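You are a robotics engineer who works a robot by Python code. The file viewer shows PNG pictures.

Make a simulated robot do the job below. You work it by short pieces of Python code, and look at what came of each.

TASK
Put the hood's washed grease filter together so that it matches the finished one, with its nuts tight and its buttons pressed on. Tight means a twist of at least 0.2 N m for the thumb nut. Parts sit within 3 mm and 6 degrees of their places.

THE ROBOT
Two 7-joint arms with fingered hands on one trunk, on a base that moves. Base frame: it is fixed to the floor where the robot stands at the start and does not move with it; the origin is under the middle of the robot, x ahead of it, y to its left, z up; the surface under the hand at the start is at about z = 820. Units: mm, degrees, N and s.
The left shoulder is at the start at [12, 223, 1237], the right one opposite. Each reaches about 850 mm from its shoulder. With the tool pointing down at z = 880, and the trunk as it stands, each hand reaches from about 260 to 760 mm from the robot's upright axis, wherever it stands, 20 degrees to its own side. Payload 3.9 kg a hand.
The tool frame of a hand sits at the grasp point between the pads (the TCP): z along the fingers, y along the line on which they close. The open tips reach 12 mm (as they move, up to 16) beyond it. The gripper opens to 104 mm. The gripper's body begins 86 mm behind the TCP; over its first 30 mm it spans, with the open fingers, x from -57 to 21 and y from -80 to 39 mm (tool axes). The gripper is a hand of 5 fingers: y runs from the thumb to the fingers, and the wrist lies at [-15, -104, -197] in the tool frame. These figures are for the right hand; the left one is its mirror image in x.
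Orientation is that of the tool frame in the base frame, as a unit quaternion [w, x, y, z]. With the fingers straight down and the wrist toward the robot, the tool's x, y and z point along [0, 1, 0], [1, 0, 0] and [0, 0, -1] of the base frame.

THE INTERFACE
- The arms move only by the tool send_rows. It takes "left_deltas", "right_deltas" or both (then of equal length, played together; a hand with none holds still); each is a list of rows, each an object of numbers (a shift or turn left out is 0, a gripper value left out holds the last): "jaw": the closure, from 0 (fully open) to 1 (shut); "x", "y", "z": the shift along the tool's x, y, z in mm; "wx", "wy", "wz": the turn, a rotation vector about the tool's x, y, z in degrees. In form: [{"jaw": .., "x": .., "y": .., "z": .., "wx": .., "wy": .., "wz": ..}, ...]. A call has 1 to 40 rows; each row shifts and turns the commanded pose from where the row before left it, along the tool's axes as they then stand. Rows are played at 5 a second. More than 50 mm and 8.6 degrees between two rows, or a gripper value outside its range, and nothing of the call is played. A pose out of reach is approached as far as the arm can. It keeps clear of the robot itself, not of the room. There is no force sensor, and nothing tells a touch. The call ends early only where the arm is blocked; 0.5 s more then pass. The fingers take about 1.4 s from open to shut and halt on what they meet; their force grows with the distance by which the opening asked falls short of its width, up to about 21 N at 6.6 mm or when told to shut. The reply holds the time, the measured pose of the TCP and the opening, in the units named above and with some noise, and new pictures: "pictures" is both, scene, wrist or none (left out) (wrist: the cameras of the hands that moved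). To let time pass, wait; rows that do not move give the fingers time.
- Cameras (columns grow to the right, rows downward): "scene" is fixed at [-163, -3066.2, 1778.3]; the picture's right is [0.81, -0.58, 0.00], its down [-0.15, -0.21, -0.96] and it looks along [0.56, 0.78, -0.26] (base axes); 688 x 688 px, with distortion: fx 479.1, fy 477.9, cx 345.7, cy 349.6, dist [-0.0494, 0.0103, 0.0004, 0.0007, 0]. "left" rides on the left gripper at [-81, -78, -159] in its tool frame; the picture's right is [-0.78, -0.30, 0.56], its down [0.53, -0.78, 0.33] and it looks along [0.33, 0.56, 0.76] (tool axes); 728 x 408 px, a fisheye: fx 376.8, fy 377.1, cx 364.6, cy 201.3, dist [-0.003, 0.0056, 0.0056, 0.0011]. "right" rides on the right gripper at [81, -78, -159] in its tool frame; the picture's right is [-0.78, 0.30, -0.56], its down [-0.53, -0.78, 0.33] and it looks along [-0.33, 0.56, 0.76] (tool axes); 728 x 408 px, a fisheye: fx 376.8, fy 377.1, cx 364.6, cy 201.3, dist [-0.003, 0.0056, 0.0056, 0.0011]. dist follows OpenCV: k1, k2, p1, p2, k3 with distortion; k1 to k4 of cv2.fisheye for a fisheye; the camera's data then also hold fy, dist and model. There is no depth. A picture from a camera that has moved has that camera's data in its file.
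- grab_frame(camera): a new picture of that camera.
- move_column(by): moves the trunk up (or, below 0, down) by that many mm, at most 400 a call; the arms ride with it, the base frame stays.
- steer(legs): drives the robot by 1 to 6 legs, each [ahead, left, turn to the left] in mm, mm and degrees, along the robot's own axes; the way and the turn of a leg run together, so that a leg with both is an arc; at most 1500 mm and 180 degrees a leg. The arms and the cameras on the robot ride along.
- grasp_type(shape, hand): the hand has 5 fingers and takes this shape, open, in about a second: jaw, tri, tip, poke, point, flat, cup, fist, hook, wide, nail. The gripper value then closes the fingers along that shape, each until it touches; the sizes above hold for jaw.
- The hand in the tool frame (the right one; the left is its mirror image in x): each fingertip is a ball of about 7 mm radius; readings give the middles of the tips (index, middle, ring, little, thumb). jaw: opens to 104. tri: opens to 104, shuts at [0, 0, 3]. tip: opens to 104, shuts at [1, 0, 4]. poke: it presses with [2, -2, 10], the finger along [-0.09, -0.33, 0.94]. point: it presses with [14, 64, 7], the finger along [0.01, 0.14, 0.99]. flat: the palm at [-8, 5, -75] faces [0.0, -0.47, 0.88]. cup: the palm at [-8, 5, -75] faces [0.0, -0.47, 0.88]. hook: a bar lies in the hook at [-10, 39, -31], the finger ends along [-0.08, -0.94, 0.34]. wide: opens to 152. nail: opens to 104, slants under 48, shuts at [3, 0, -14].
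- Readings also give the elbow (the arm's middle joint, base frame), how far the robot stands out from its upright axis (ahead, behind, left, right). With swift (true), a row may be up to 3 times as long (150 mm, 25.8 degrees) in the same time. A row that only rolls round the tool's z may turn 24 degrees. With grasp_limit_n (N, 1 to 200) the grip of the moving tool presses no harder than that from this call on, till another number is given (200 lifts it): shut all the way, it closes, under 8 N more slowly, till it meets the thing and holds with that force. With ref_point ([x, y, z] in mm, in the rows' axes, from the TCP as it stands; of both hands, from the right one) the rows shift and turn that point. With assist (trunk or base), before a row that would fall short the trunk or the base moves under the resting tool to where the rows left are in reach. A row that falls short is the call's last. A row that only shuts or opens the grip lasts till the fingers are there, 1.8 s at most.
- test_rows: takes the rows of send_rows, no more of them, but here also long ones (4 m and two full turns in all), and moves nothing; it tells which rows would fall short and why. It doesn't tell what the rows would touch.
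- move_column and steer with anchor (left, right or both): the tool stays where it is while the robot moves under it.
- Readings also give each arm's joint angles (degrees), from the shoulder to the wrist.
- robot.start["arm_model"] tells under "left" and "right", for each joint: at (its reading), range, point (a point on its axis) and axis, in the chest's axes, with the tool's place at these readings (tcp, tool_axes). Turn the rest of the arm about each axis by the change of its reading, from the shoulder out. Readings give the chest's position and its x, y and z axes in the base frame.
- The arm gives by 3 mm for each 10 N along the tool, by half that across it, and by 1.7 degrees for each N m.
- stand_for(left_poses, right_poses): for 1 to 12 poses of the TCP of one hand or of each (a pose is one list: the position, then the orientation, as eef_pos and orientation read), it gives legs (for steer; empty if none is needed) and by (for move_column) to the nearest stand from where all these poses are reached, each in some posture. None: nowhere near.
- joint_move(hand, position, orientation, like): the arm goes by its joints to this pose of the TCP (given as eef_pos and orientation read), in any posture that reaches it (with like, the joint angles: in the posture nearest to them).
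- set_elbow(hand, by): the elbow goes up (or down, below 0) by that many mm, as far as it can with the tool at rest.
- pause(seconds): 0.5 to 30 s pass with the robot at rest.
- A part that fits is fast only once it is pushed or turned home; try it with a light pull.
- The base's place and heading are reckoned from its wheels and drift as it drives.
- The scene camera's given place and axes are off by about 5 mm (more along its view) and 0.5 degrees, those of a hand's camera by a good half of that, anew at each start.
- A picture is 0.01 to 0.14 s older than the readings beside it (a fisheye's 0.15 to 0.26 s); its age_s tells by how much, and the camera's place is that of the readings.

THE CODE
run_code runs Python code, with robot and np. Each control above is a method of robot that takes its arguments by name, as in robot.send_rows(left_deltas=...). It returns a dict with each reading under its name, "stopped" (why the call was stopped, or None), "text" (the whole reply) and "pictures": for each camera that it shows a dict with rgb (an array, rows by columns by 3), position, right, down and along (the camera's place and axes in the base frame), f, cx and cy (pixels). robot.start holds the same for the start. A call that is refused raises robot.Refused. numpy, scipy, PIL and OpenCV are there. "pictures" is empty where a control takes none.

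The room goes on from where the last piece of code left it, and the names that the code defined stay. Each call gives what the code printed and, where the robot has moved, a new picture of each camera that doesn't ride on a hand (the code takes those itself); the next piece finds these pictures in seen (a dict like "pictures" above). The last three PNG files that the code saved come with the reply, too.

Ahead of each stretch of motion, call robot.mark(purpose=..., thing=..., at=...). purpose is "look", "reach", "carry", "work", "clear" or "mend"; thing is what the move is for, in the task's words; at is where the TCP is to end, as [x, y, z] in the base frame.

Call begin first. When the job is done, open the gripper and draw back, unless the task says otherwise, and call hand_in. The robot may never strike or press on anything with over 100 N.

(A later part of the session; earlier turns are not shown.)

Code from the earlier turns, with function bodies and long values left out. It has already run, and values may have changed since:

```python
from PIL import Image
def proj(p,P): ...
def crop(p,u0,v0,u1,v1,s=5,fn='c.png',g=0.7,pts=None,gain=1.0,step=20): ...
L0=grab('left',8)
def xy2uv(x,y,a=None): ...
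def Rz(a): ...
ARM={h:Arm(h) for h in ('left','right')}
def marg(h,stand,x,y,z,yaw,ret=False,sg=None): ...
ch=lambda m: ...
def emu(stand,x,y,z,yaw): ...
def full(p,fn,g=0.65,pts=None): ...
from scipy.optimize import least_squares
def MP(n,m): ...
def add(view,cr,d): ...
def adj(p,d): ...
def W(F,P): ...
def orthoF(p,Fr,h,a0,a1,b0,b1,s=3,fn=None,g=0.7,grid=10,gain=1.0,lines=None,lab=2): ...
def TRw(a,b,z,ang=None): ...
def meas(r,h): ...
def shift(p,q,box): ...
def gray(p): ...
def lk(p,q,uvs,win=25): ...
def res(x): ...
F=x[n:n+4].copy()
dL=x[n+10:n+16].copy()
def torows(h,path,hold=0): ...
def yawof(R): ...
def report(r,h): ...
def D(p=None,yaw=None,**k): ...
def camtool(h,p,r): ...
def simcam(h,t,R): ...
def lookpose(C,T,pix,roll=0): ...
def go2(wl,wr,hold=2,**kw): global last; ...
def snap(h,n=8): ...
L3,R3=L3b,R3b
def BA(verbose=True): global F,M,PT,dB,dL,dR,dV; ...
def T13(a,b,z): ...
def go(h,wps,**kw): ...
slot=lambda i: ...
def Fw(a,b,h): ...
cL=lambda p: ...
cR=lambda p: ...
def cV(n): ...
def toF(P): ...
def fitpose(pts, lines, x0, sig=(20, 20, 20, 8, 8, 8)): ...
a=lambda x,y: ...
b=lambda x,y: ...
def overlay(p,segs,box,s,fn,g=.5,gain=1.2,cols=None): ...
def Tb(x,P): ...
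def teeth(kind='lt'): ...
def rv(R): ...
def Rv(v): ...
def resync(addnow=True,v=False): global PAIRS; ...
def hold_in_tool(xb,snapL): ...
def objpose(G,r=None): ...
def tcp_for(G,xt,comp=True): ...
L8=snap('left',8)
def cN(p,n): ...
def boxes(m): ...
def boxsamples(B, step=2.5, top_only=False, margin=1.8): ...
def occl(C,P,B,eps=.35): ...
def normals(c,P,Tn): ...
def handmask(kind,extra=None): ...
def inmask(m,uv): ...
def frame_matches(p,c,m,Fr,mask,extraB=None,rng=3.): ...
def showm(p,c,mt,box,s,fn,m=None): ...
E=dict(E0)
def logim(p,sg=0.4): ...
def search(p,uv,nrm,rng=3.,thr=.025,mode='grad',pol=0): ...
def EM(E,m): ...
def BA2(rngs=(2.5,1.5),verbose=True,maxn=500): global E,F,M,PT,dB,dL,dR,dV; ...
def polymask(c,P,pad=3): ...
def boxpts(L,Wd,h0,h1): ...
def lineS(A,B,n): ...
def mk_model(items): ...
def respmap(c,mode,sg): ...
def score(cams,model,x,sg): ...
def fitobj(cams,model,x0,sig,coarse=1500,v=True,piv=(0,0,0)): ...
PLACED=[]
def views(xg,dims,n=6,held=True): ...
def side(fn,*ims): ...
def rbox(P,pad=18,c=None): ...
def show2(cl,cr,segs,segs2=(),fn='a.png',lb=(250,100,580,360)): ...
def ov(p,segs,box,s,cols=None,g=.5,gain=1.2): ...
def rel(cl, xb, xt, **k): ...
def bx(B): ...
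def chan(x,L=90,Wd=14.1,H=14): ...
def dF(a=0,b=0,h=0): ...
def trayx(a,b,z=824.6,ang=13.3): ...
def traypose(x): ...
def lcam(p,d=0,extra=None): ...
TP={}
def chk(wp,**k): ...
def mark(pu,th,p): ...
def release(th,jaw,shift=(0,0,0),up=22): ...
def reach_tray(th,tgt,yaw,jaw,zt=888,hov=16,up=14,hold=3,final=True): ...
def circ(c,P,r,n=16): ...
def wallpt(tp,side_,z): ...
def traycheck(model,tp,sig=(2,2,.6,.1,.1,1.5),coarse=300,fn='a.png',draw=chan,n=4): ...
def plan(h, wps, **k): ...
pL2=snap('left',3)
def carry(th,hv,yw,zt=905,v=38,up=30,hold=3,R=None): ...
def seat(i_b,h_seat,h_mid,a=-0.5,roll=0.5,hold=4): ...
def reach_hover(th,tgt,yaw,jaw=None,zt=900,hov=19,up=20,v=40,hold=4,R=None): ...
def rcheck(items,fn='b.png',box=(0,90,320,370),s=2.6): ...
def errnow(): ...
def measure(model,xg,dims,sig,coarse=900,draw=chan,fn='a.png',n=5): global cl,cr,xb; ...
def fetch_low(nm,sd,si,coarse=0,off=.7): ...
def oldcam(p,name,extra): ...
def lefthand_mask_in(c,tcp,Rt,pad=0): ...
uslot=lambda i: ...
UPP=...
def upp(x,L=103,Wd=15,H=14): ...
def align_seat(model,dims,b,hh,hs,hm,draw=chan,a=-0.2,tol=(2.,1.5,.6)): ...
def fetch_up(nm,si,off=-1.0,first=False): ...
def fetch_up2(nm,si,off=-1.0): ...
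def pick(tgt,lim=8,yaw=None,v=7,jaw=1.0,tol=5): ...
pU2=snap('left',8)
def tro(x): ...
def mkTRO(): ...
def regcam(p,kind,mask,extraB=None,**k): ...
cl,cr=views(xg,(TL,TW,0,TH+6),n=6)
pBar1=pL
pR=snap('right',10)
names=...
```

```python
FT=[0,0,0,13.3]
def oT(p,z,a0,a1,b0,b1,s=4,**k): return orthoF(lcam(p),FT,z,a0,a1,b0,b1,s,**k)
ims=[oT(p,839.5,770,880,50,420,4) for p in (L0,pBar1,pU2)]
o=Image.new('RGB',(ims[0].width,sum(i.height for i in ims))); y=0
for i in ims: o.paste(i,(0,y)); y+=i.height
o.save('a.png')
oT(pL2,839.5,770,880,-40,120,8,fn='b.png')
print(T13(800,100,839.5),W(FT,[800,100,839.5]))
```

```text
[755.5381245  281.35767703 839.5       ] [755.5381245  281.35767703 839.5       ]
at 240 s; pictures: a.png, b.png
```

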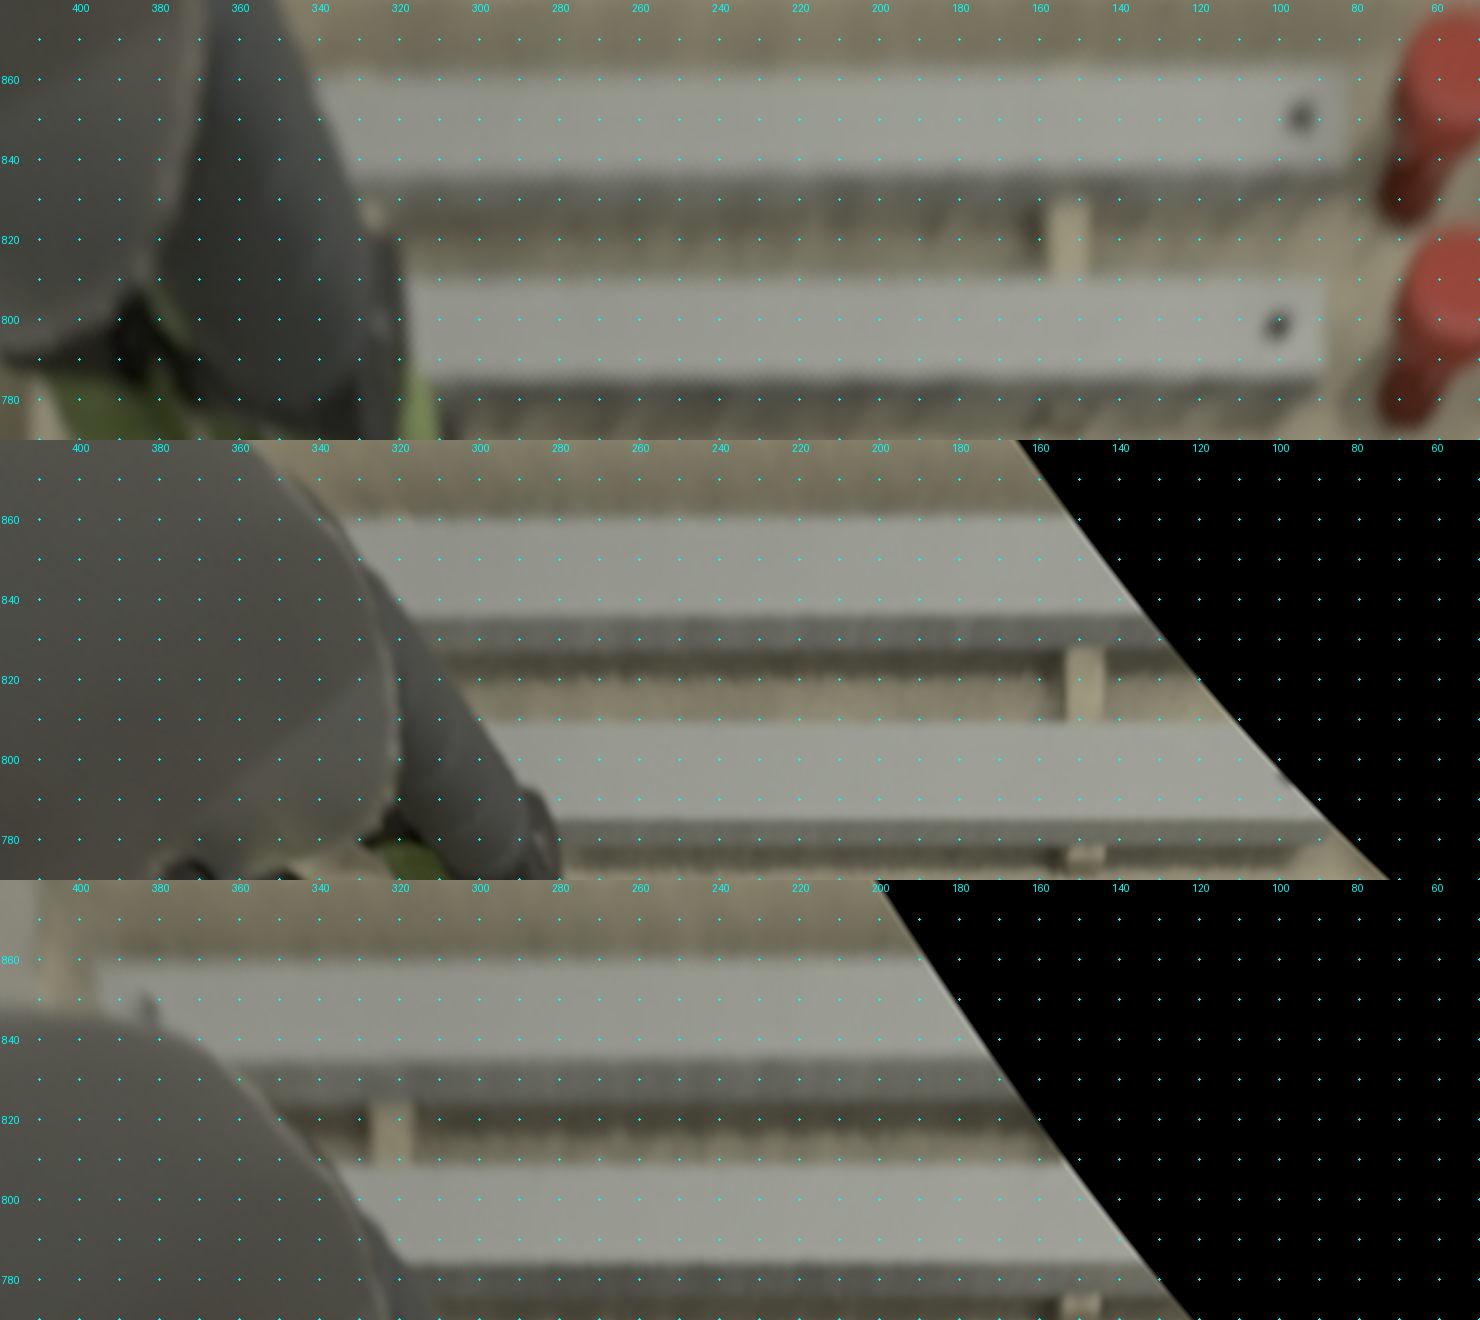

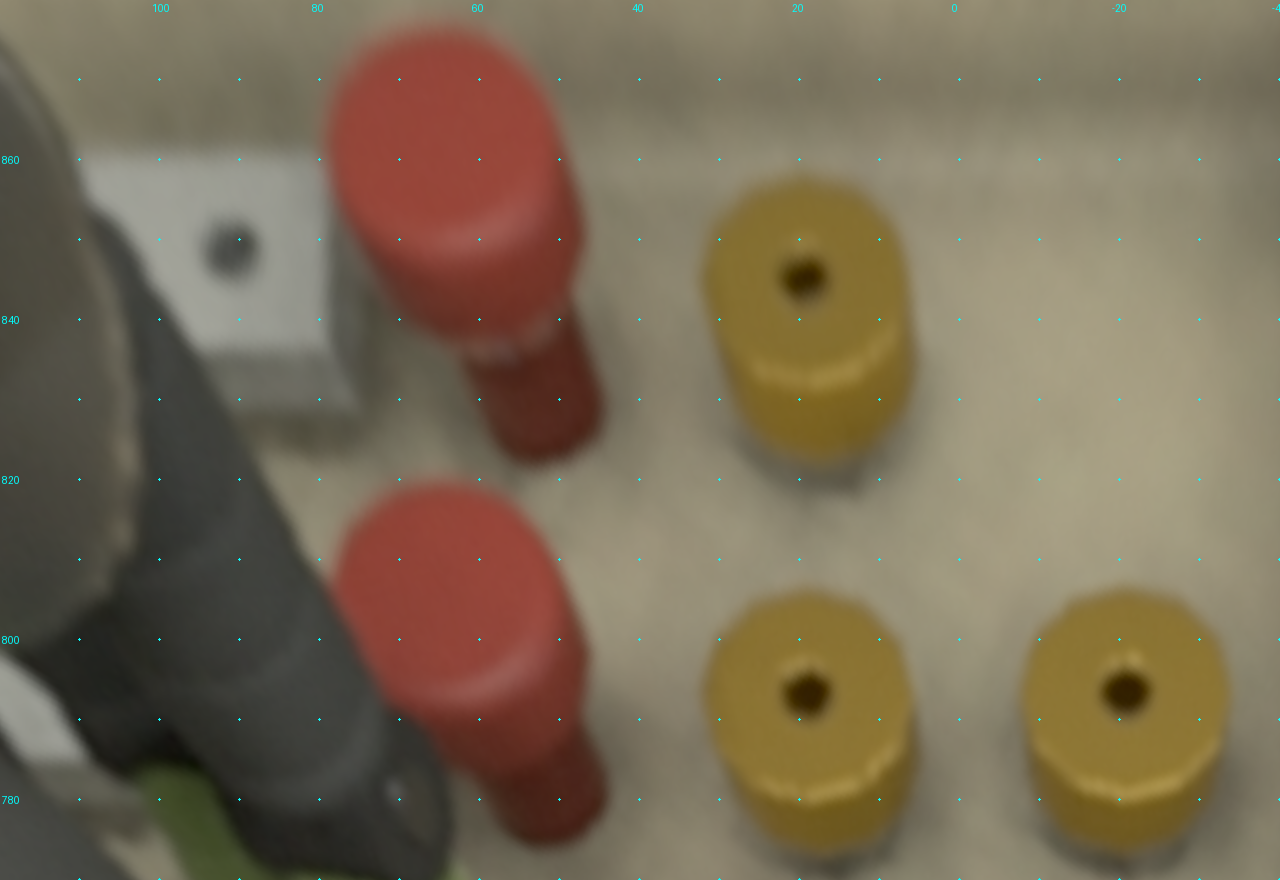

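```python
print(ARM['left'].rng, ARM['right'].rng)
S0_=(95.7,-127.6,-16.5)
items={'bar1':T13(796,243.8,840),'bar2':T13(848,238,840),'nutA':T13(792,20,840),'nutB':T13(845,20.8,840),'nutC':T13(792,-20,840),'nutD':T13(492,176,840),'btn1':T13(790.8,58.7,852),'btn2':T13(843,58.8,852),
 'barN':Fw(-97.9,0,38),'barF':Fw(97.9,0,38),'NL':Fw(-97.9,145.6,48),'FL':Fw(97.9,145.6,48),'NR':Fw(-97.9,-145.6,48),'FR':Fw(97.9,-145.6,48),'pL':Fw(0,145.6,50),'pR':Fw(0,-145.6,50)}
yaws=[-135,-120,-105,-90,-75,-60,-45,-30,-15,0,13,30,45,60,75]
for by in (0,-80,-150):
    print('by',by,yaws)
    for k,P in items.items():
        print('%5s'%k,' '.join('%4d'%marg('left',S0_+(by,),*P,y) for y in yaws),'| hi',' '.join('%4d'%marg('left',S0_+(by,),P[0],P[1],900,y) for y in (-30,13)))
```

```text
[[ -66.  170.]
 [ -23.  147.]
 [-147.  147.]
 [   2.  144.]
 [-164.  164.]
 [-115.  115.]
 [-172.  172.]] [[ -66.  170.]
 [ -23.  147.]
 [-147.  147.]
 [   2.  144.]
 [-164.  164.]
 [-115.  115.]
 [-172.  172.]]
by 0 [-135, -120, -105, -90, -75, -60, -45, -30, -15, 0, 13, 30, 45, 60, 75]
 bar1  -99  -99  -99  -99  -99  -99  -99  -99   26   42   49   54   55   51   45 | hi   15   57
 bar2  -99  -99  -99  -99  -99  -99  -99  -99  -99  -99   16   28   28   20  -99 | hi  -99   33
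 nutA  -99  -99  -99  -99  -99   16   40   52   60   65   67   58   50   44   39 | hi   60   62
 nutB  -99  -99  -99  -99  -99  -99  -99   15   35   44   47   46   41   30  -99 | hi   33   55
 nutC  -99  -99  -99  -99  -99   22   42   53   61   65   66   57   49   43   38 | hi   61   61
 nutD   37   31   27   27   28   30   33   30   25   20   17   14   13   14   17 | hi   24   10
 btn1  -99  -99  -99  -99  -99   13   39   52   61   66   69   60   52   45   39 | hi   58   65
 btn2  -99  -99  -99  -99  -99  -99  -99   17   37   46   49   50   46   37   19 | hi   31   56
 barN   50   52   46   40   34   30   27   25   26   28   26   22   15    8    1 | hi   21   26
 barF  -99  -99   34   49   59   61   62   61   58   49   44   36   33   29   25 | hi   58   42
   NL   43   38   33   28   22   17   13   10    9    9   10   14   14    6    2 | hi    7    7
   FL   26   34   42   51   61   60   53   48   45   44   44   38   33   29   25 | hi   46   41
   NR   31   37   41   44   45   44   42   39   34   28   24   18   14   10    5 | hi   39   24
   FR  -99  -99  -99  -99   25   35   37   36   33   29   24   13  -99  -99  -99 | hi   38   25
   pL   39   45   52   49   42   36   31   27   25   24   25   28   24   19   12 | hi   24   22
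   pR  -99   24   34   40   43   44   43   41   37   32   28   22   15    7  -99 | hi   41   29
by -80 [-135, -120, -105, -90, -75, -60, -45, -30, -15, 0, 13, 30, 45, 60, 75]
 bar1  -99  -99  -99  -99  -99  -99  -99   21   42   53   59   63   62   52   45 | hi   30   63
 bar2  -99  -99  -99  -99  -99  -99  -99  -99  -99   25   36   43   43   38   26 | hi  -99   42
 nutA  -99  -99  -99  -99  -99   36   51   61   69   68   61   52   44   37   32 | hi   64   56
 nutB  -99  -99  -99  -99  -99  -99  -99   36   48   54   57   56   50   43   29 | hi   42   60
 nutC  -99  -99  -99  -99   11   39   53   62   69   66   59   50   43   37   32 | hi   64   53
 nutD   33   36   20   21   25   26   27   22   17   12    8    5    4    5    8 | hi   19    4
 btn1  -99  -99  -99  -99  -99   34   50   61   69   67   62   54   46   39   33 | hi   63   59
 btn2  -99  -99  -99  -99  -99  -99  -99   36   48   55   58   57   49   44   36 | hi   40   60
 barN   46   46   39   33   27   23   20   18   19   21   24   24   15    7    3 | hi   16   22
 barF  -99   29   43   53   62   64   59   55   53   45   40   33   29   26   21 | hi   53   38
   NL   37   32   27   21   16   10    6    2    1    1    2    6   11    5   -2 | hi    0    0
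   FL   24   32   39   47   57   54   47   42   39   38   38   33   27   23   21 | hi   41   37
   NR   34   39   43   46   47   45   43   40   34   29   24   19   14   10    7 | hi   40   24
   FR  -99  -99  -99   13   36   39   41   39   37   32   27   19  -99  -99  -99 | hi   40   28
   pL   35   41   48   43   36   30   25   21   18   17   18   22   23   20   12 | hi   19   17
   pR  -99   31   38   43   45   46   45   43   39   34   29   23   17   11    0 | hi   43   29
by -150 [-135, -120, -105, -90, -75, -60, -45, -30, -15, 0, 13, 30, 45, 60, 75]
 bar1  -99  -99  -99  -99  -99  -99  -99   31   47   57   63   60   53   44   40 | hi   32   58
 bar2  -99  -99  -99  -99  -99  -99  -99  -99  -99   33   42   48   48   44   34 | hi  -99   44
 nutA  -99  -99  -99  -99   21   43   55   64   64   60   55   47   39   33   27 | hi   59   50
 nutB  -99  -99  -99  -99  -99  -99   24   42   53   59   59   51   45   38   32 | hi   43   52
 nutC  -99  -99  -99  -99   26   45   56   64   63   60   53   44   37   32   27 | hi   59   49
 nutD   25   19   14   17   18   21   24   18   13    7    4    0  -99    0    3 | hi   17    3
 btn1  -99  -99  -99  -99   15   40   53   62   64   60   57   46   39   32   28 | hi   57   50
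 btn2  -99  -99  -99  -99  -99  -99   20   41   52   59   58   51   44   37   33 | hi   42   54
 barN   40   43   37   30   25   20   17   15   16   18   21   25   18   11    8 | hi   15   21
 barF  -99   29   39   49   58   60   56   52   49   42   37   31   27   23   18 | hi   52   36
   NL   34   30   24   19   13    8    3  -99  -99  -99  -99    3    8    6    0 | hi  -99  -99
   FL   20   28   35   43   52   52   45   40   37   35   36   31   26   21   18 | hi   40   35
   NR   35   40   44   47   47   43   41   40   34   29   24   19   14   10    6 | hi   40   24
   FR  -99  -99  -99   23   37   41   42   40   38   33   29   21   10  -99  -99 | hi   41   29
   pL   31   36   42   41   34   28   23   18   16   15   16   19   19   17   15 | hi   18   16
   pR   21   33   39   44   46   47   46   43   39   34   29   23   17   11    4 | hi   43   29
at 240 s; pictures: none, as the robot has not moved
```

```python
BL,BW,BH=157.6,12.1,7.
def bar(x):
    L,Wd,H=BL,BW,BH; c=np.linspace(0,2*np.pi,9)
    return [Tb(x,s) for s in ([[-L,-Wd,H],[L,-Wd,H],[L,Wd,H],[-L,Wd,H],[-L,-Wd,H]],[[-L,-Wd,H],[-L,-Wd,0],[-L,Wd,0],[L,Wd,0],[L,Wd,H]],[[-L,Wd,H],[-L,Wd,0]],[[-145.6,0,H]],[[145.6,0,H]])]
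tg=T13(796.3,243.8,840.2)
reach_hover('clamp bar',tg,13.6,jaw=0.635,hov=19,up=8,hold=4)
resync()
pL=snap('left',6); pB1=pL
xg=trayx(796.3,243.8,832.5,13.6)
ov(lcam(pL),bar(xg),(180,40,680,408),2.8,g=.7,gain=1).save('a.png')
```

```text
t 245.0 left pos [719.9 420.8 859.9] yaw 13.24 err [1.  0.4 0.7] [ 0.02 -0.16 -0.36] gap 36.9 stop None
   tips [[-8.9, 26.4, 4.0], [8.7, 25.8, 3.8], [0.9, -26.7, 2.8]] q [41.5, 73.6, -58.0, 54.7, 81.1, -33.4, 12.0] elb [335.1, 361.4, 1156.9]
at 245 s; pictures: scene, a.png
```

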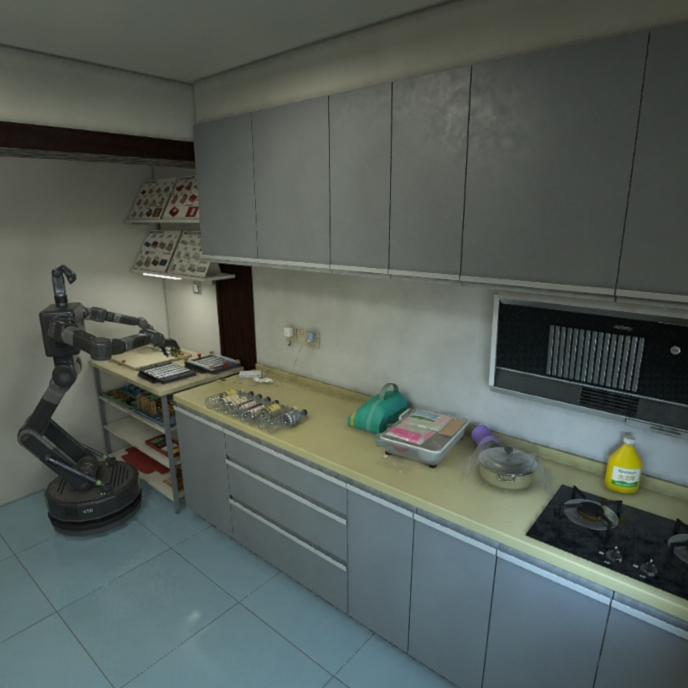

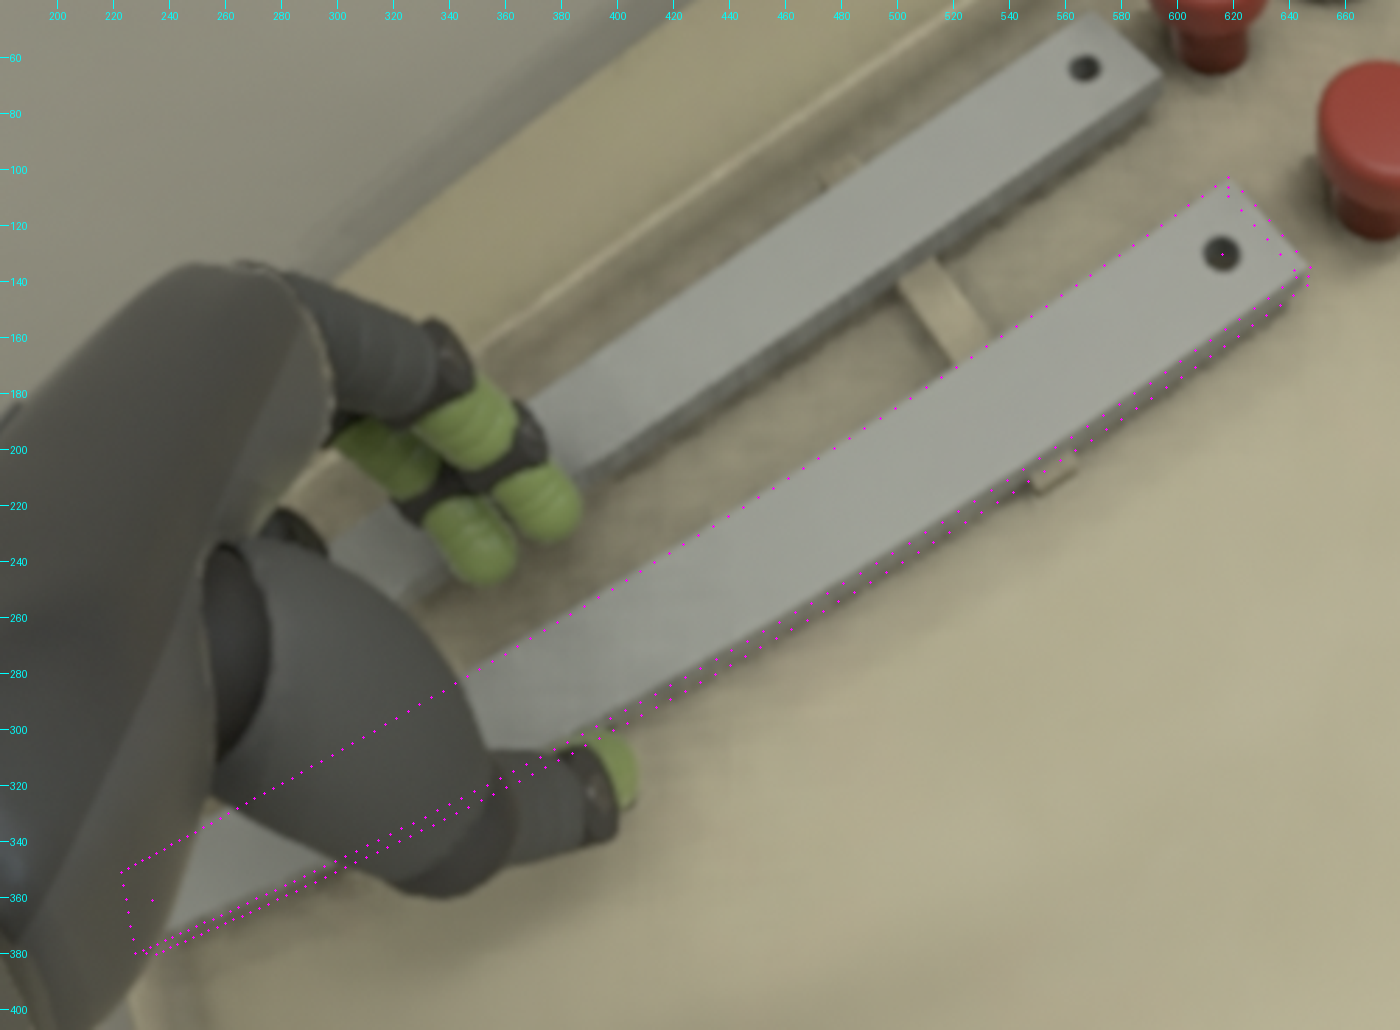

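```python
def mkBAR(L=None,Wd=None,H=None):
    L=L or BL; Wd=Wd or BW; H=H or BH
    return mk_model([([-L+4,-Wd,H],[L-4,-Wd,H],44,'grad','LR'),([-L+4,Wd,H],[L-4,Wd,H],44,'grad','LR'),([-L,-Wd+2.5,H],[-L,Wd-2.5,H],10,'grad','LR'),([L,-Wd+2.5,H],[L,Wd-2.5,H],8,'grad','LR')])
BAR=mkBAR()
c=lcam(pB1); x=fitobj([c],BAR,xg,(2,2,.6,.1,.1,1.),coarse=0); print(traypose(x), xy2uv(*pB1['tcp'][:2],13.3))
x2=fitobj([c],BAR,trayx(848,238,832.5,13.6),(2,2,.6,.1,.1,1.),coarse=200); print(traypose(x2))
TP['bar1']=traypose(x); TP['bar2']=traypose(x2)
oT(pB1,839.5,775,870,70,130,10,fn='a.png',grid=5)
for n in ['L7','L8','L9','cl']:
    p=globals()[n]; print(n,[(proj(p,Fw(a,b,40)).round(),int(np.linalg.norm(Fw(a,b,40)-p['position']))) for a in(-97.9,97.9) for b in (-145.6,145.6)])
```

```text
obj [218.68 518.1   10.19   0.03   0.    91.76] sd [0.27 0.29 0.55 0.1  0.1  0.09] [('L', 59, 61, 0.21)]
[ 797.72  243.7   831.98 -346.74] [797.39639992 243.90086386]
obj [269.61 513.76  10.42   0.02   0.01  92.01] sd [0.44 0.31 0.54 0.1  0.1  0.14] [('L', 53, 53, 0.15)]
[ 848.49  237.75  832.21 -346.49]
L7 [(array([483., 106.]), 209), (array([755., 646.]), 232), (array([243., 277.]), 276), (array([366., 688.]), 294)]
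L8 [(array([475.,  85.]), 200), (array([826., 713.]), 203), (array([234., 276.]), 267), (array([341., 734.]), 269)]
L9 [(array([475.,  87.]), 200), (array([826., 712.]), 203), (array([234., 277.]), 268), (array([343., 734.]), 270)]
cl [(array([380., -15.]), 361), (array([596., 267.]), 171), (array([237., 117.]), 406), (array([286., 416.]), 253)]
at 245 s; pictures: a.png
```

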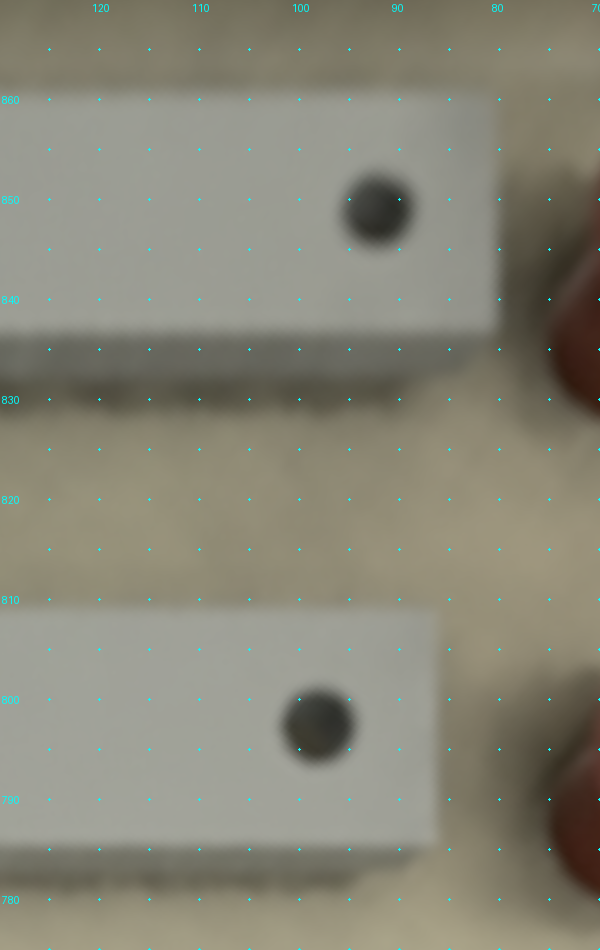

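```python
def studsegs(a,b,r=2.5,h0=21.9,h1=43.5):
    c=np.linspace(0,2*np.pi,9)
    return [[Fw(a+r*np.cos(t),b+r*np.sin(t),h)] for t in c for h in (h0,h1)]
c8=regcam(L8,'L',handmask('L'),[],v=True)
side('a.png',crop(cl,570,240,630,300,12,None,.6,None,1.2),ov(cl,studsegs(-97.9,145.6),(570,240,630,300),12))
side('b.png',crop(c8,450,65,510,125,12,None,.6,None,1.2),ov(c8,studsegs(-97.9,-145.6),(450,65,510,125),12))
```

```text
reg L [ 0.27 -1.25 -1.13  0.1   0.08  0.11] n 593 med 0.29
at 245 s; pictures: a.png, b.png
```

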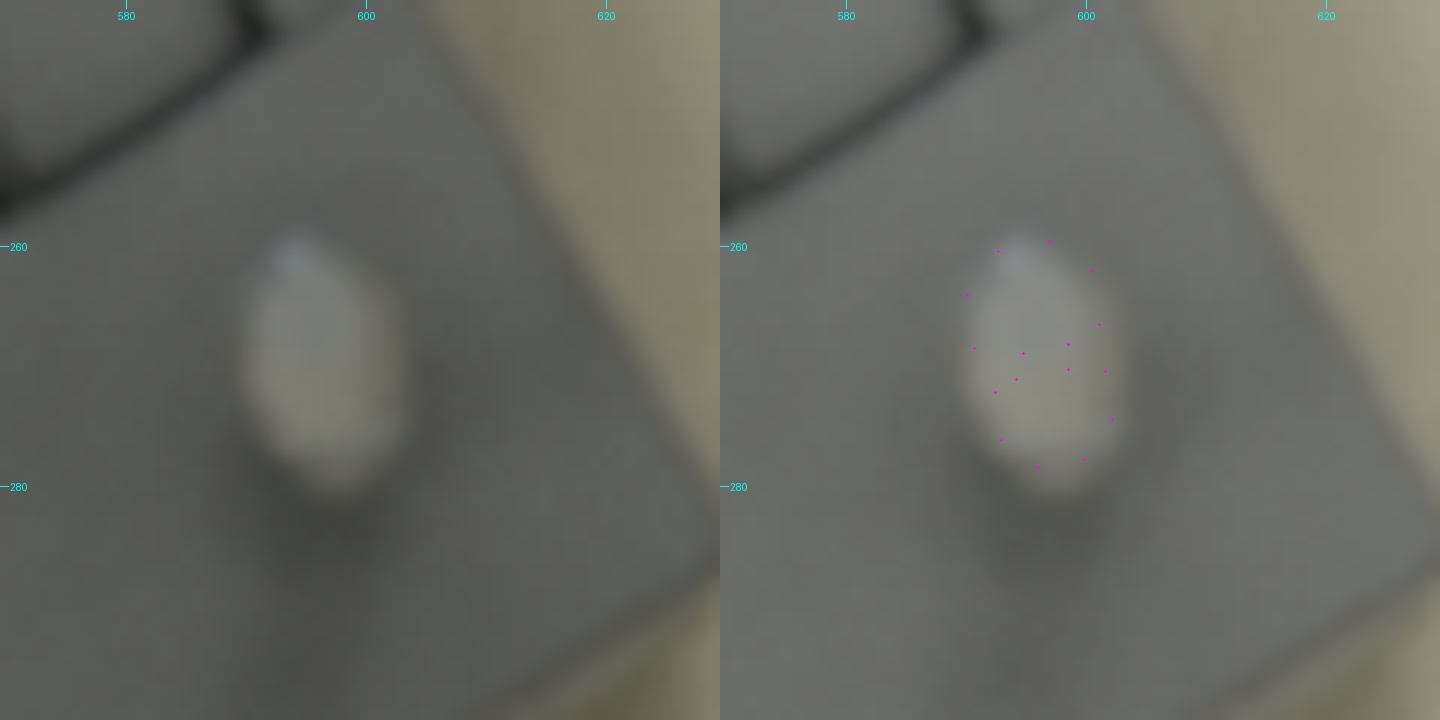

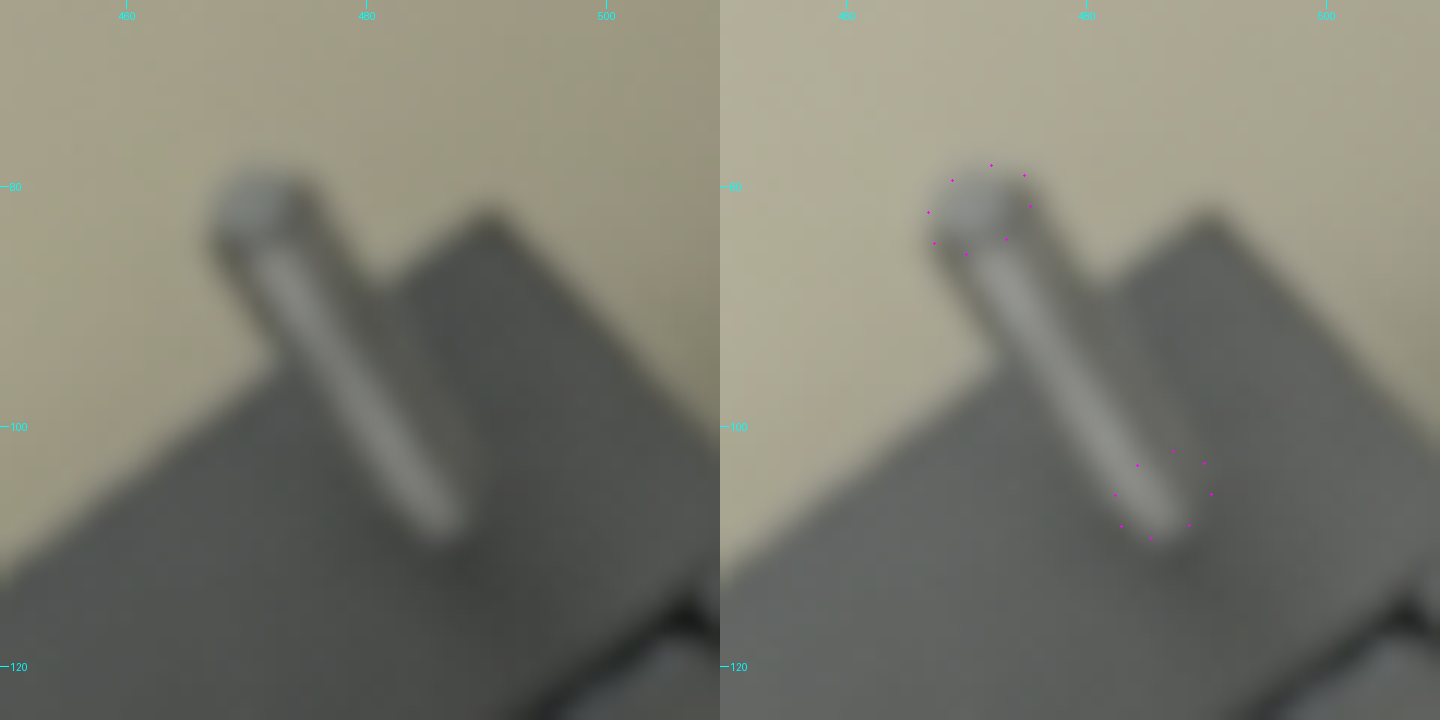

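```python
BW=12.; BH=6.2; BAR=mkBAR(); BD=(BL,BW,0,BH)
t=TP['bar1']
pick(T13(t[0]-0.5,t[1],839.6),lim=14,yaw=(t[3]+360)%360)
carry('clamp bar',Fw(97.9,0,59),F[3],hold=5); resync()
xg=np.array([98.4,0,52.4,0,0,90.])
cl,cr=views(xg,BD,n=6)
xb=fitobj([cl,cr],BAR,xg,(1.5,1.5,1.5,2.5,2.5,1.5),coarse=1200)
ov(cl,bar(xb),(200,60,680,408),2.6).save('a.png'); ov(cr,bar(xb),(100,60,330,230),5).save('b.png')
```

```text
t 246.2 left pos [719.  420.  842.9] yaw 13.24 err [-0.3 -0.4  3.3] [ 0.05 -0.46 -0.37] gap 36.8 stop None
   tips [[-8.9, 26.4, 4.0], [7.6, 25.2, 3.7], [0.9, -26.7, 2.8]] q [40.3, 71.6, -57.8, 51.9, 82.1, -31.5, 10.2] elb [339.5, 353.1, 1151.0]
t 247.5 left pos [720.4 420.6 840.4] yaw 13.07 err [1.1 0.2 0.8] [-0.08 -0.07 -0.53] gap 20.5 stop None
   tips [[-8.7, 16.9, 2.2], [8.9, 15.9, 4.1], [-0.5, -17.7, 3.0]] q [40.3, 71.5, -57.9, 51.7, 82.2, -31.7, 10.1] elb [339.5, 353.1, 1151.0]
t 253.6 left pos [ 703.2 -111.2  880.7] yaw 11.36 err [-1.9 -0.1 -0.1] [ 0.25 -0.06 -0.14] gap 18.7 stop None
   tips [[-8.3, 16.3, 4.0], [8.9, 15.9, 4.1], [0.2, -16.9, 2.8]] q [57.2, 28.6, -67.0, 83.3, 24.5, -83.1, 77.8] elb [451.6, 152.0, 1081.5]
reg L [ 0.48 -0.92 -2.37  0.01  0.03 -0.01] n 122 med 0.29
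reg R [-0.37 -0.29  0.03  0.03 -0.01 -0.01] n 763 med 0.27
obj [95.87 -1.03 53.54  0.1   1.24 90.7 ] sd [0.23 0.32 0.29 0.42 0.46 0.11] [('L', 40, 53, 0.15), ('R', 75, 82, 0.2)]
at 254 s; pictures: scene, a.png, b.png
```

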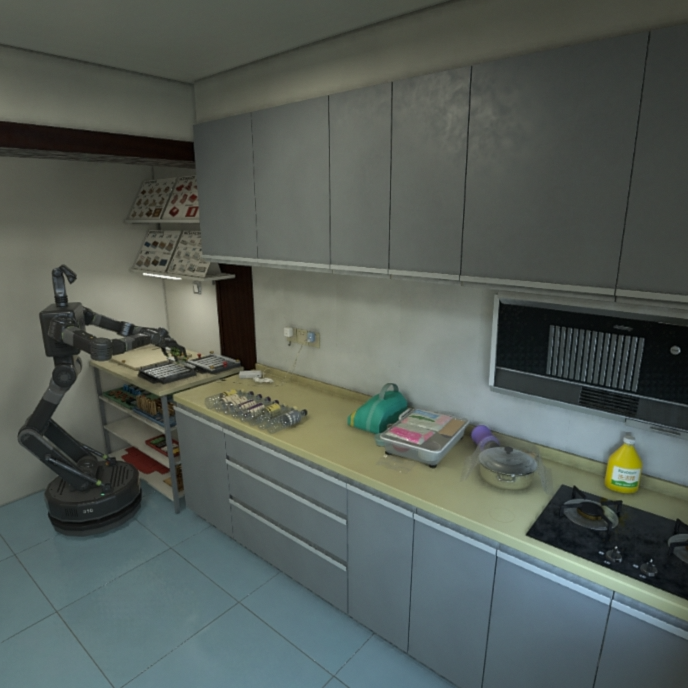

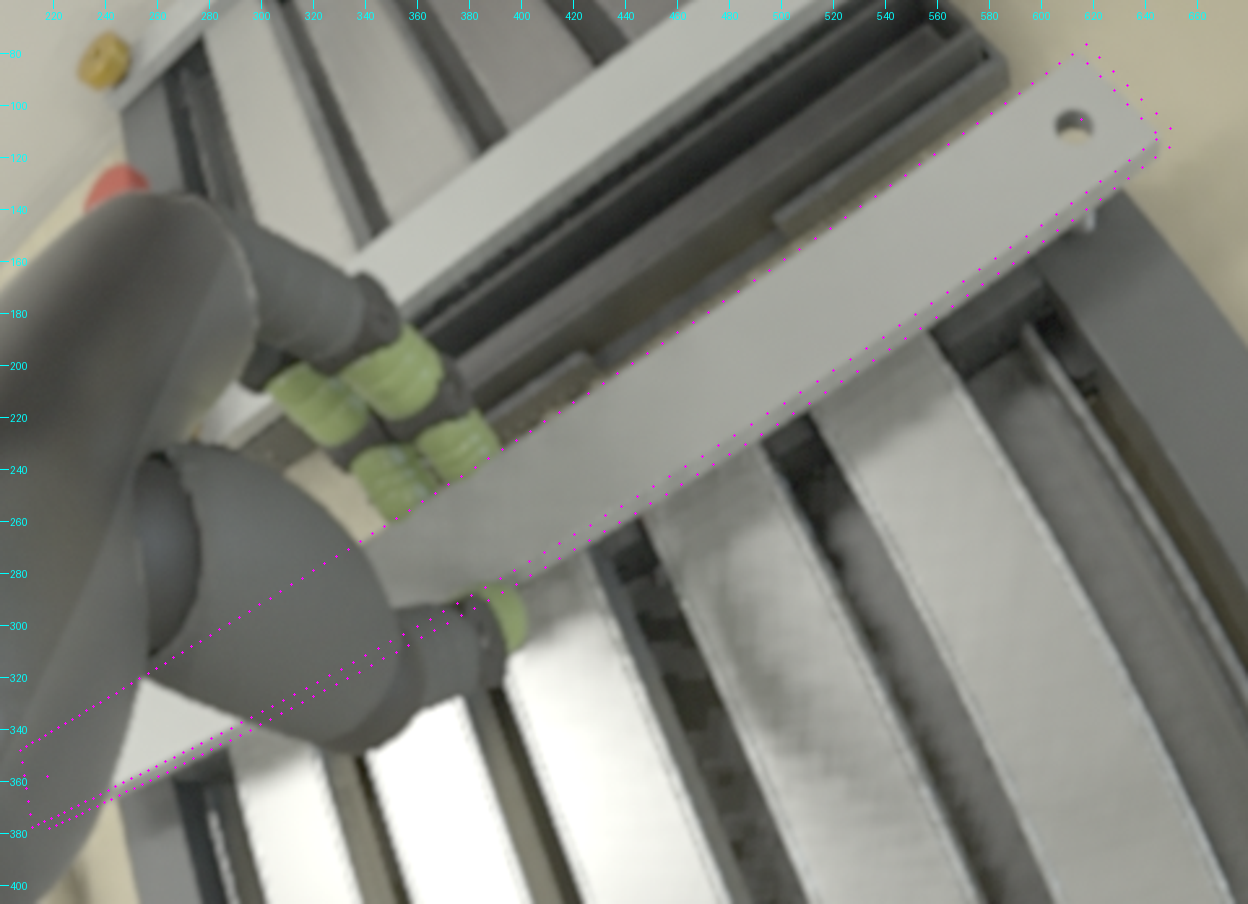

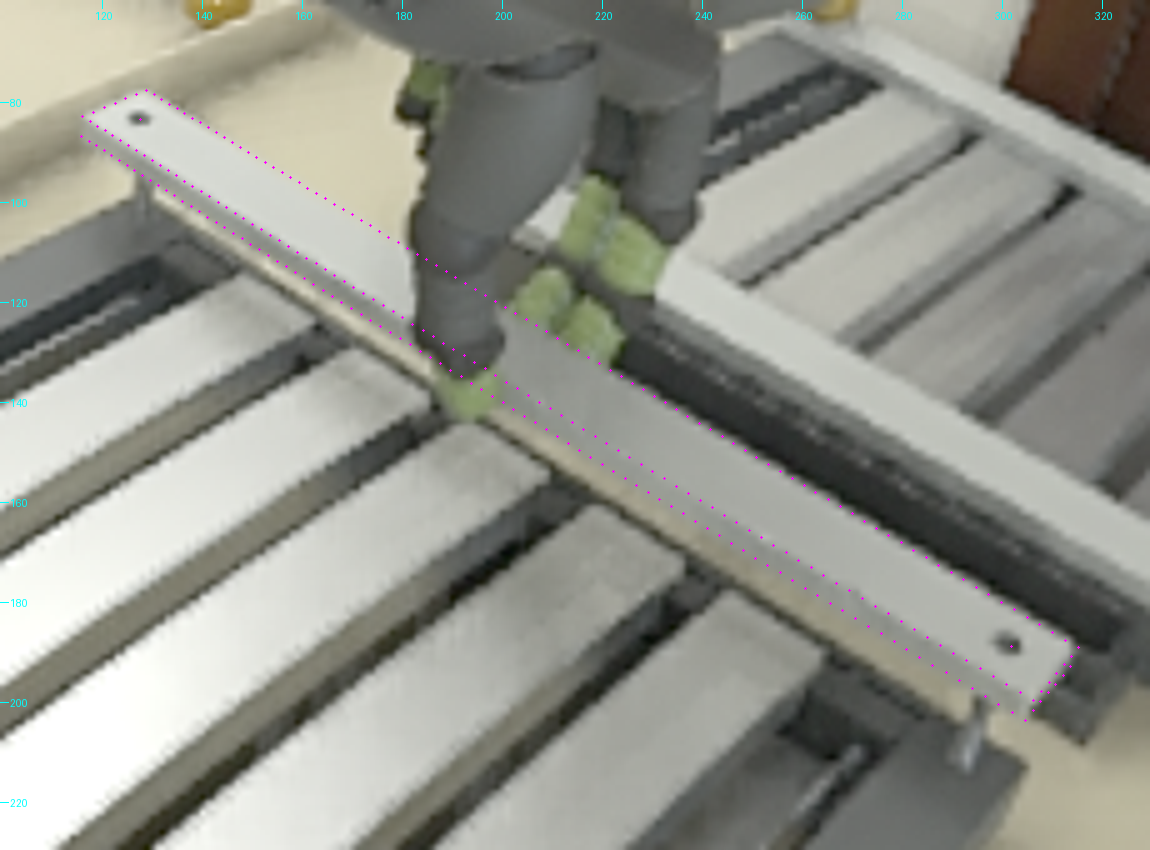

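```python
def blob(c,uv,r=4.5,dark=True):
    g=np.asarray(c['rgb'],float).mean(2); uv=np.array(uv,float)
    for it in range(4):
        u0,v0=np.round(uv).astype(int); R_=int(r+2); yy,xx=np.mgrid[v0-R_:v0+R_+1,u0-R_:u0+R_+1]; pa=g[yy,xx]; d=np.hypot(xx-uv[0],yy-uv[1])
        bg=np.percentile(pa[d<=r+1],75 if dark else 25); w=np.maximum((bg-pa if dark else pa-bg),0); w=np.maximum(w-.25*w[d<=r].max(),0)*(d<=r)
        uv=np.array([(w*xx).sum(),(w*yy).sum()])/w.sum()
    return uv
def circm(cx,cy,z,r,n=16,cams='L'):
    t=np.linspace(0,2*np.pi,n,endpoint=False); return np.c_[cx+r*np.cos(t),cy+r*np.sin(t),np.full(n,z)],np.c_[-np.sin(t),np.cos(t),0*t],np.array(['grad']*n),np.array([cams]*n)
def catm(*ms): return tuple(np.concatenate([m[i] for m in ms]) for i in range(4))
UPE=mk_model([([-88,-15,14],[88,-15,14],22,'grad','LR'),([-88,15,14],[88,15,14],22,'grad','LR')])
print(blob(cr,(127,83),3.5),blob(cr,(301,188),4), toF(cr['position']), toF(cl['position']))
print(UPP[0][[0,-1]],len(UPP[0]),set(UPP[2]))
crop(cl,585,70,660,160,10,'a.png',.7)
```

```text
[127.37551942  83.24278761] [301.19949291 188.35455803] [-219.43513234 -222.05324467  338.31824386] [ 17.50409473 -81.55665564 221.67214517]
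[[-100.  -15.   14.]
 [ 103.   12.   14.]] 126 {np.str_('grad')}
at 254 s; pictures: a.png
```

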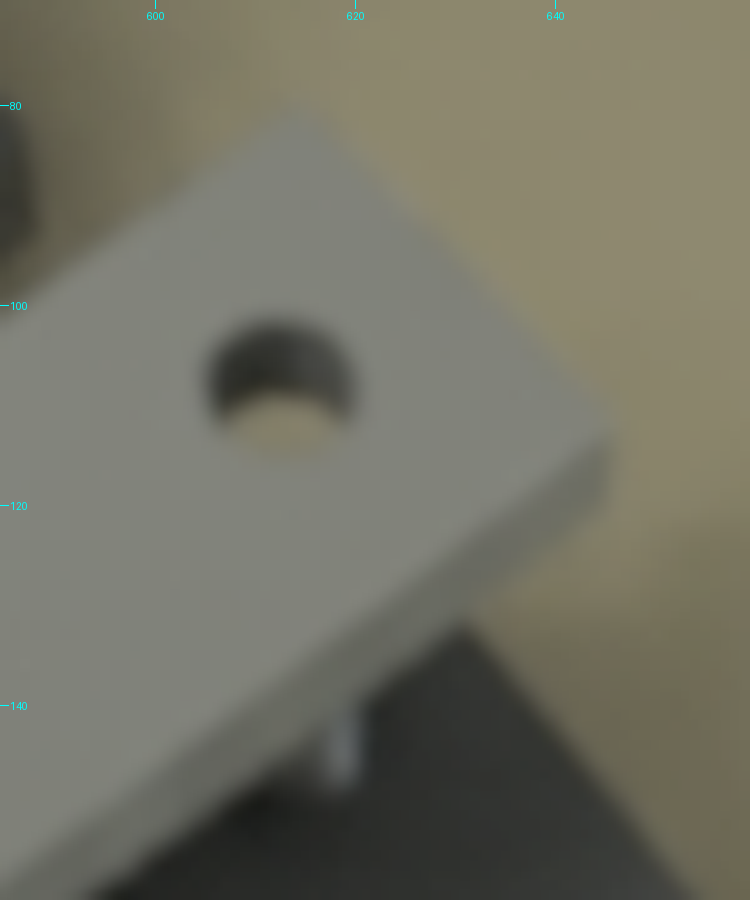

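```python
def bluecam(c):
    q={k:v for k,v in c.items() if not k.startswith('_')}; b=np.asarray(c['rgb'])[...,2]; q['rgb']=np.dstack([b,b,b]); return q
def rob(z,wt,k=.8): return wt*np.sign(z)*np.sqrt(np.log1p((z/.6)**2))*k
UB=np.array([[0,uslot(i),0.] for i in range(1,6)]); UBsig=np.array([.05,1.,.4])
def ubpose(u): return np.array([u[0],u[1],10,0,0,u[2]])
def joint(cl,cr,x0,model,dims,sig,pts=(),rngs=(4,2.5,1.5),v=True,occ=(),updateU=False,ubs=UBsig):
    global UB
    base={'L':adj(cl['raw'],dL),'R':dict(cr)}; cs={'L':cl,'R':cr}; bl={k:bluecam(cs[k]) for k in cs}
    R0_=np.array([base['L'][k] for k in('right','down','along')]); R1=np.array([cl[k] for k in('right','down','along')])
    d0=np.r_[R0_@(cl['position']-base['L']['position']),rv(R0_@R1.T)]
    z=np.r_[d0,np.zeros(6),x0,UB.ravel()]; z0=np.r_[np.zeros(12),x0,UB.ravel()]; sg=np.r_[1.3,1.3,1.3,.13,.13,.13,.3,.3,.3,.04,.04,.04,sig,np.tile(ubs,5)]
    B=boxes(E); P,T,Md,Cs=model
    cam=lambda z,k: adj(base[k],z[:6] if k=='L' else z[6:12])
    for rng in rngs:
        MT=[]; x=z[12:18]; U=z[18:].reshape(5,3)
        for k in 'LR':
            c=cam(z,k); pm=polymask(c,Tb(x,boxpts(dims[0],dims[1]+1,dims[2],dims[3])),2); m=cs[k]['omask']|pm
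            for bx in occ: m=m|polymask(c,W(F,np.array([[a,b,h] for a in np.linspace(bx[0][0],bx[1][0],3) for b in np.linspace(bx[0][1],bx[1][1],9) for h in(bx[0][2],bx[1][2])])),1)
            I,fr,q,nr,wt=frame_matches(cs[k],c,E,F,m,PLACED,rng); MT.append((k,-1,B[I,0]+fr*(B[I,1]-B[I,0]),q,nr,wt*.75))
            for i in range(5):
                xu=ubpose(U[i]); uv,nr,ln=normals(c,Tb(xu,UPE[0]),UPE[1]@(Rz(F[3])@Rv(xu[3:])).T); ok=~inmask(m,uv)
                if ok.any(): o,w=search(cs[k],uv[ok],nr[ok],min(rng,2.5)); MT.append((k,i,UPE[0][ok],uv[ok]+nr[ok]*o[:,None],nr[ok],w*.5))
            j=np.where(np.char.find(Cs,k)>=0)[0]
            if len(j):
                uv,nr,ln=normals(c,Tb(x,P[j]),T[j]@(Rz(F[3])@Rv(x[3:])).T); ok=~inmask(cs[k]['omask'],uv)
                if ok.any(): o,w=search(bl[k],uv[ok],nr[ok],rng,.018); MT.append((k,9,P[j][ok],uv[ok]+nr[ok]*o[:,None],nr[ok],w))
        def res(z,det=False):
            cc={k:cam(z,k) for k in 'LR'}; o=[]; dd=[]
            for k,i,Pk,q,nr,wt in MT:
                Pw=W(F,Pk) if i<0 else Tb(z[12:18] if i==9 else ubpose(z[18+3*i:21+3*i]),Pk)
                e=((proj(cc[k],Pw)-q)*nr).sum(1); o.append(rob(e,wt))
                if det and i in(-1,9) and (wt>0).any(): dd.append((k,i,int((wt>0).sum()),float(np.median(np.abs(e[wt>0])).round(2))))
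            for k,Pm,uv,s_ in pts:
                e=proj(cc[k],Tb(z[12:18],Pm))-uv; o.append(e/s_); dd.append((k,e.round(2).tolist()))
            return dd if det else np.r_[np.concatenate(o),(z-z0)/sg]
        s=least_squares(res,z,max_nfev=12); z=s.x
    sd=np.sqrt(np.diag(np.linalg.inv(s.jac.T@s.jac)))
    if v: print('dL',z[:6].round(2),'dR',z[6:12].round(2),'\nobj',z[12:18].round(2),'sd',sd[12:18].round(2),res(z,True))
    if updateU: UB=z[18:].reshape(5,3).copy(); print(UB.round(2))
    for k in 'LR':
        c=cam(z,k)
        for kk in('position','right','down','along'): cs[k][kk]=c[kk]
    pl=cl['raw']; c0=base['L']; Gd=np.array([cl[k] for k in('right','down','along')]).T@R0_
    cl['Rt']=Gd@pl['Rt']; cl['tcp']=cl['position']+Gd@(pl['tcp']-c0['position'])
    return z[12:18].copy()
def holes(x): return [toF(Tb(x,[s*145.6,0,0])).round(2) for s in(-1,1)]
BARH=catm(mkBAR(),circm(-145.6,0,BH,3.6,20,'L'))
pts=[('R',[145.6,0,BH],blob(cr,(127,83),3.5),.2),('R',[-145.6,0,BH],blob(cr,(301,188),4),.4),('L',[-145.6,0,BH],np.array([612.5,108.3]),.3)]
xb=joint(cl,cr,xb,BARH,BD,(2,2,2,3,3,2),pts,updateU=True)
print(holes(xb),toF(cl['tcp']))
ov(cl,bar(xb)+studsegs(97.9,-145.6,3),(520,60,680,200),7).save('a.png'); ov(cr,bar(xb)+studsegs(97.9,-145.6,3)+studsegs(97.9,145.6,3),(100,60,330,230),6).save('b.png')
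```

```text
dL [ 0.13 -0.9  -2.44  0.03  0.07 -0.03] dR [-0.12  0.05  0.2  -0.01 -0.01  0.01] 
obj [96.46  0.67 52.7  -0.16  1.01 90.67] sd [0.22 0.19 0.24 0.42 0.46 0.11] [('L', -1, 130, 0.32), ('L', 9, 70, 0.11), ('R', -1, 804, 0.24), ('R', 9, 79, 0.14), ('R', [0.02, 0.04]), ('R', [-0.42, 0.04]), ('L', [0.12, -0.19])]
[[ -0.    88.71   0.08]
 [  0.    43.66   0.03]
 [ -0.     1.14   0.04]
 [  0.   -44.12  -0.02]
 [  0.   -87.58  -0.11]]
[array([  98.18, -144.91,   54.58]), array([ 94.75, 146.24,  50.82])] [95.32286842 -1.38928728 60.86604946]
at 254 s; pictures: a.png, b.png
```

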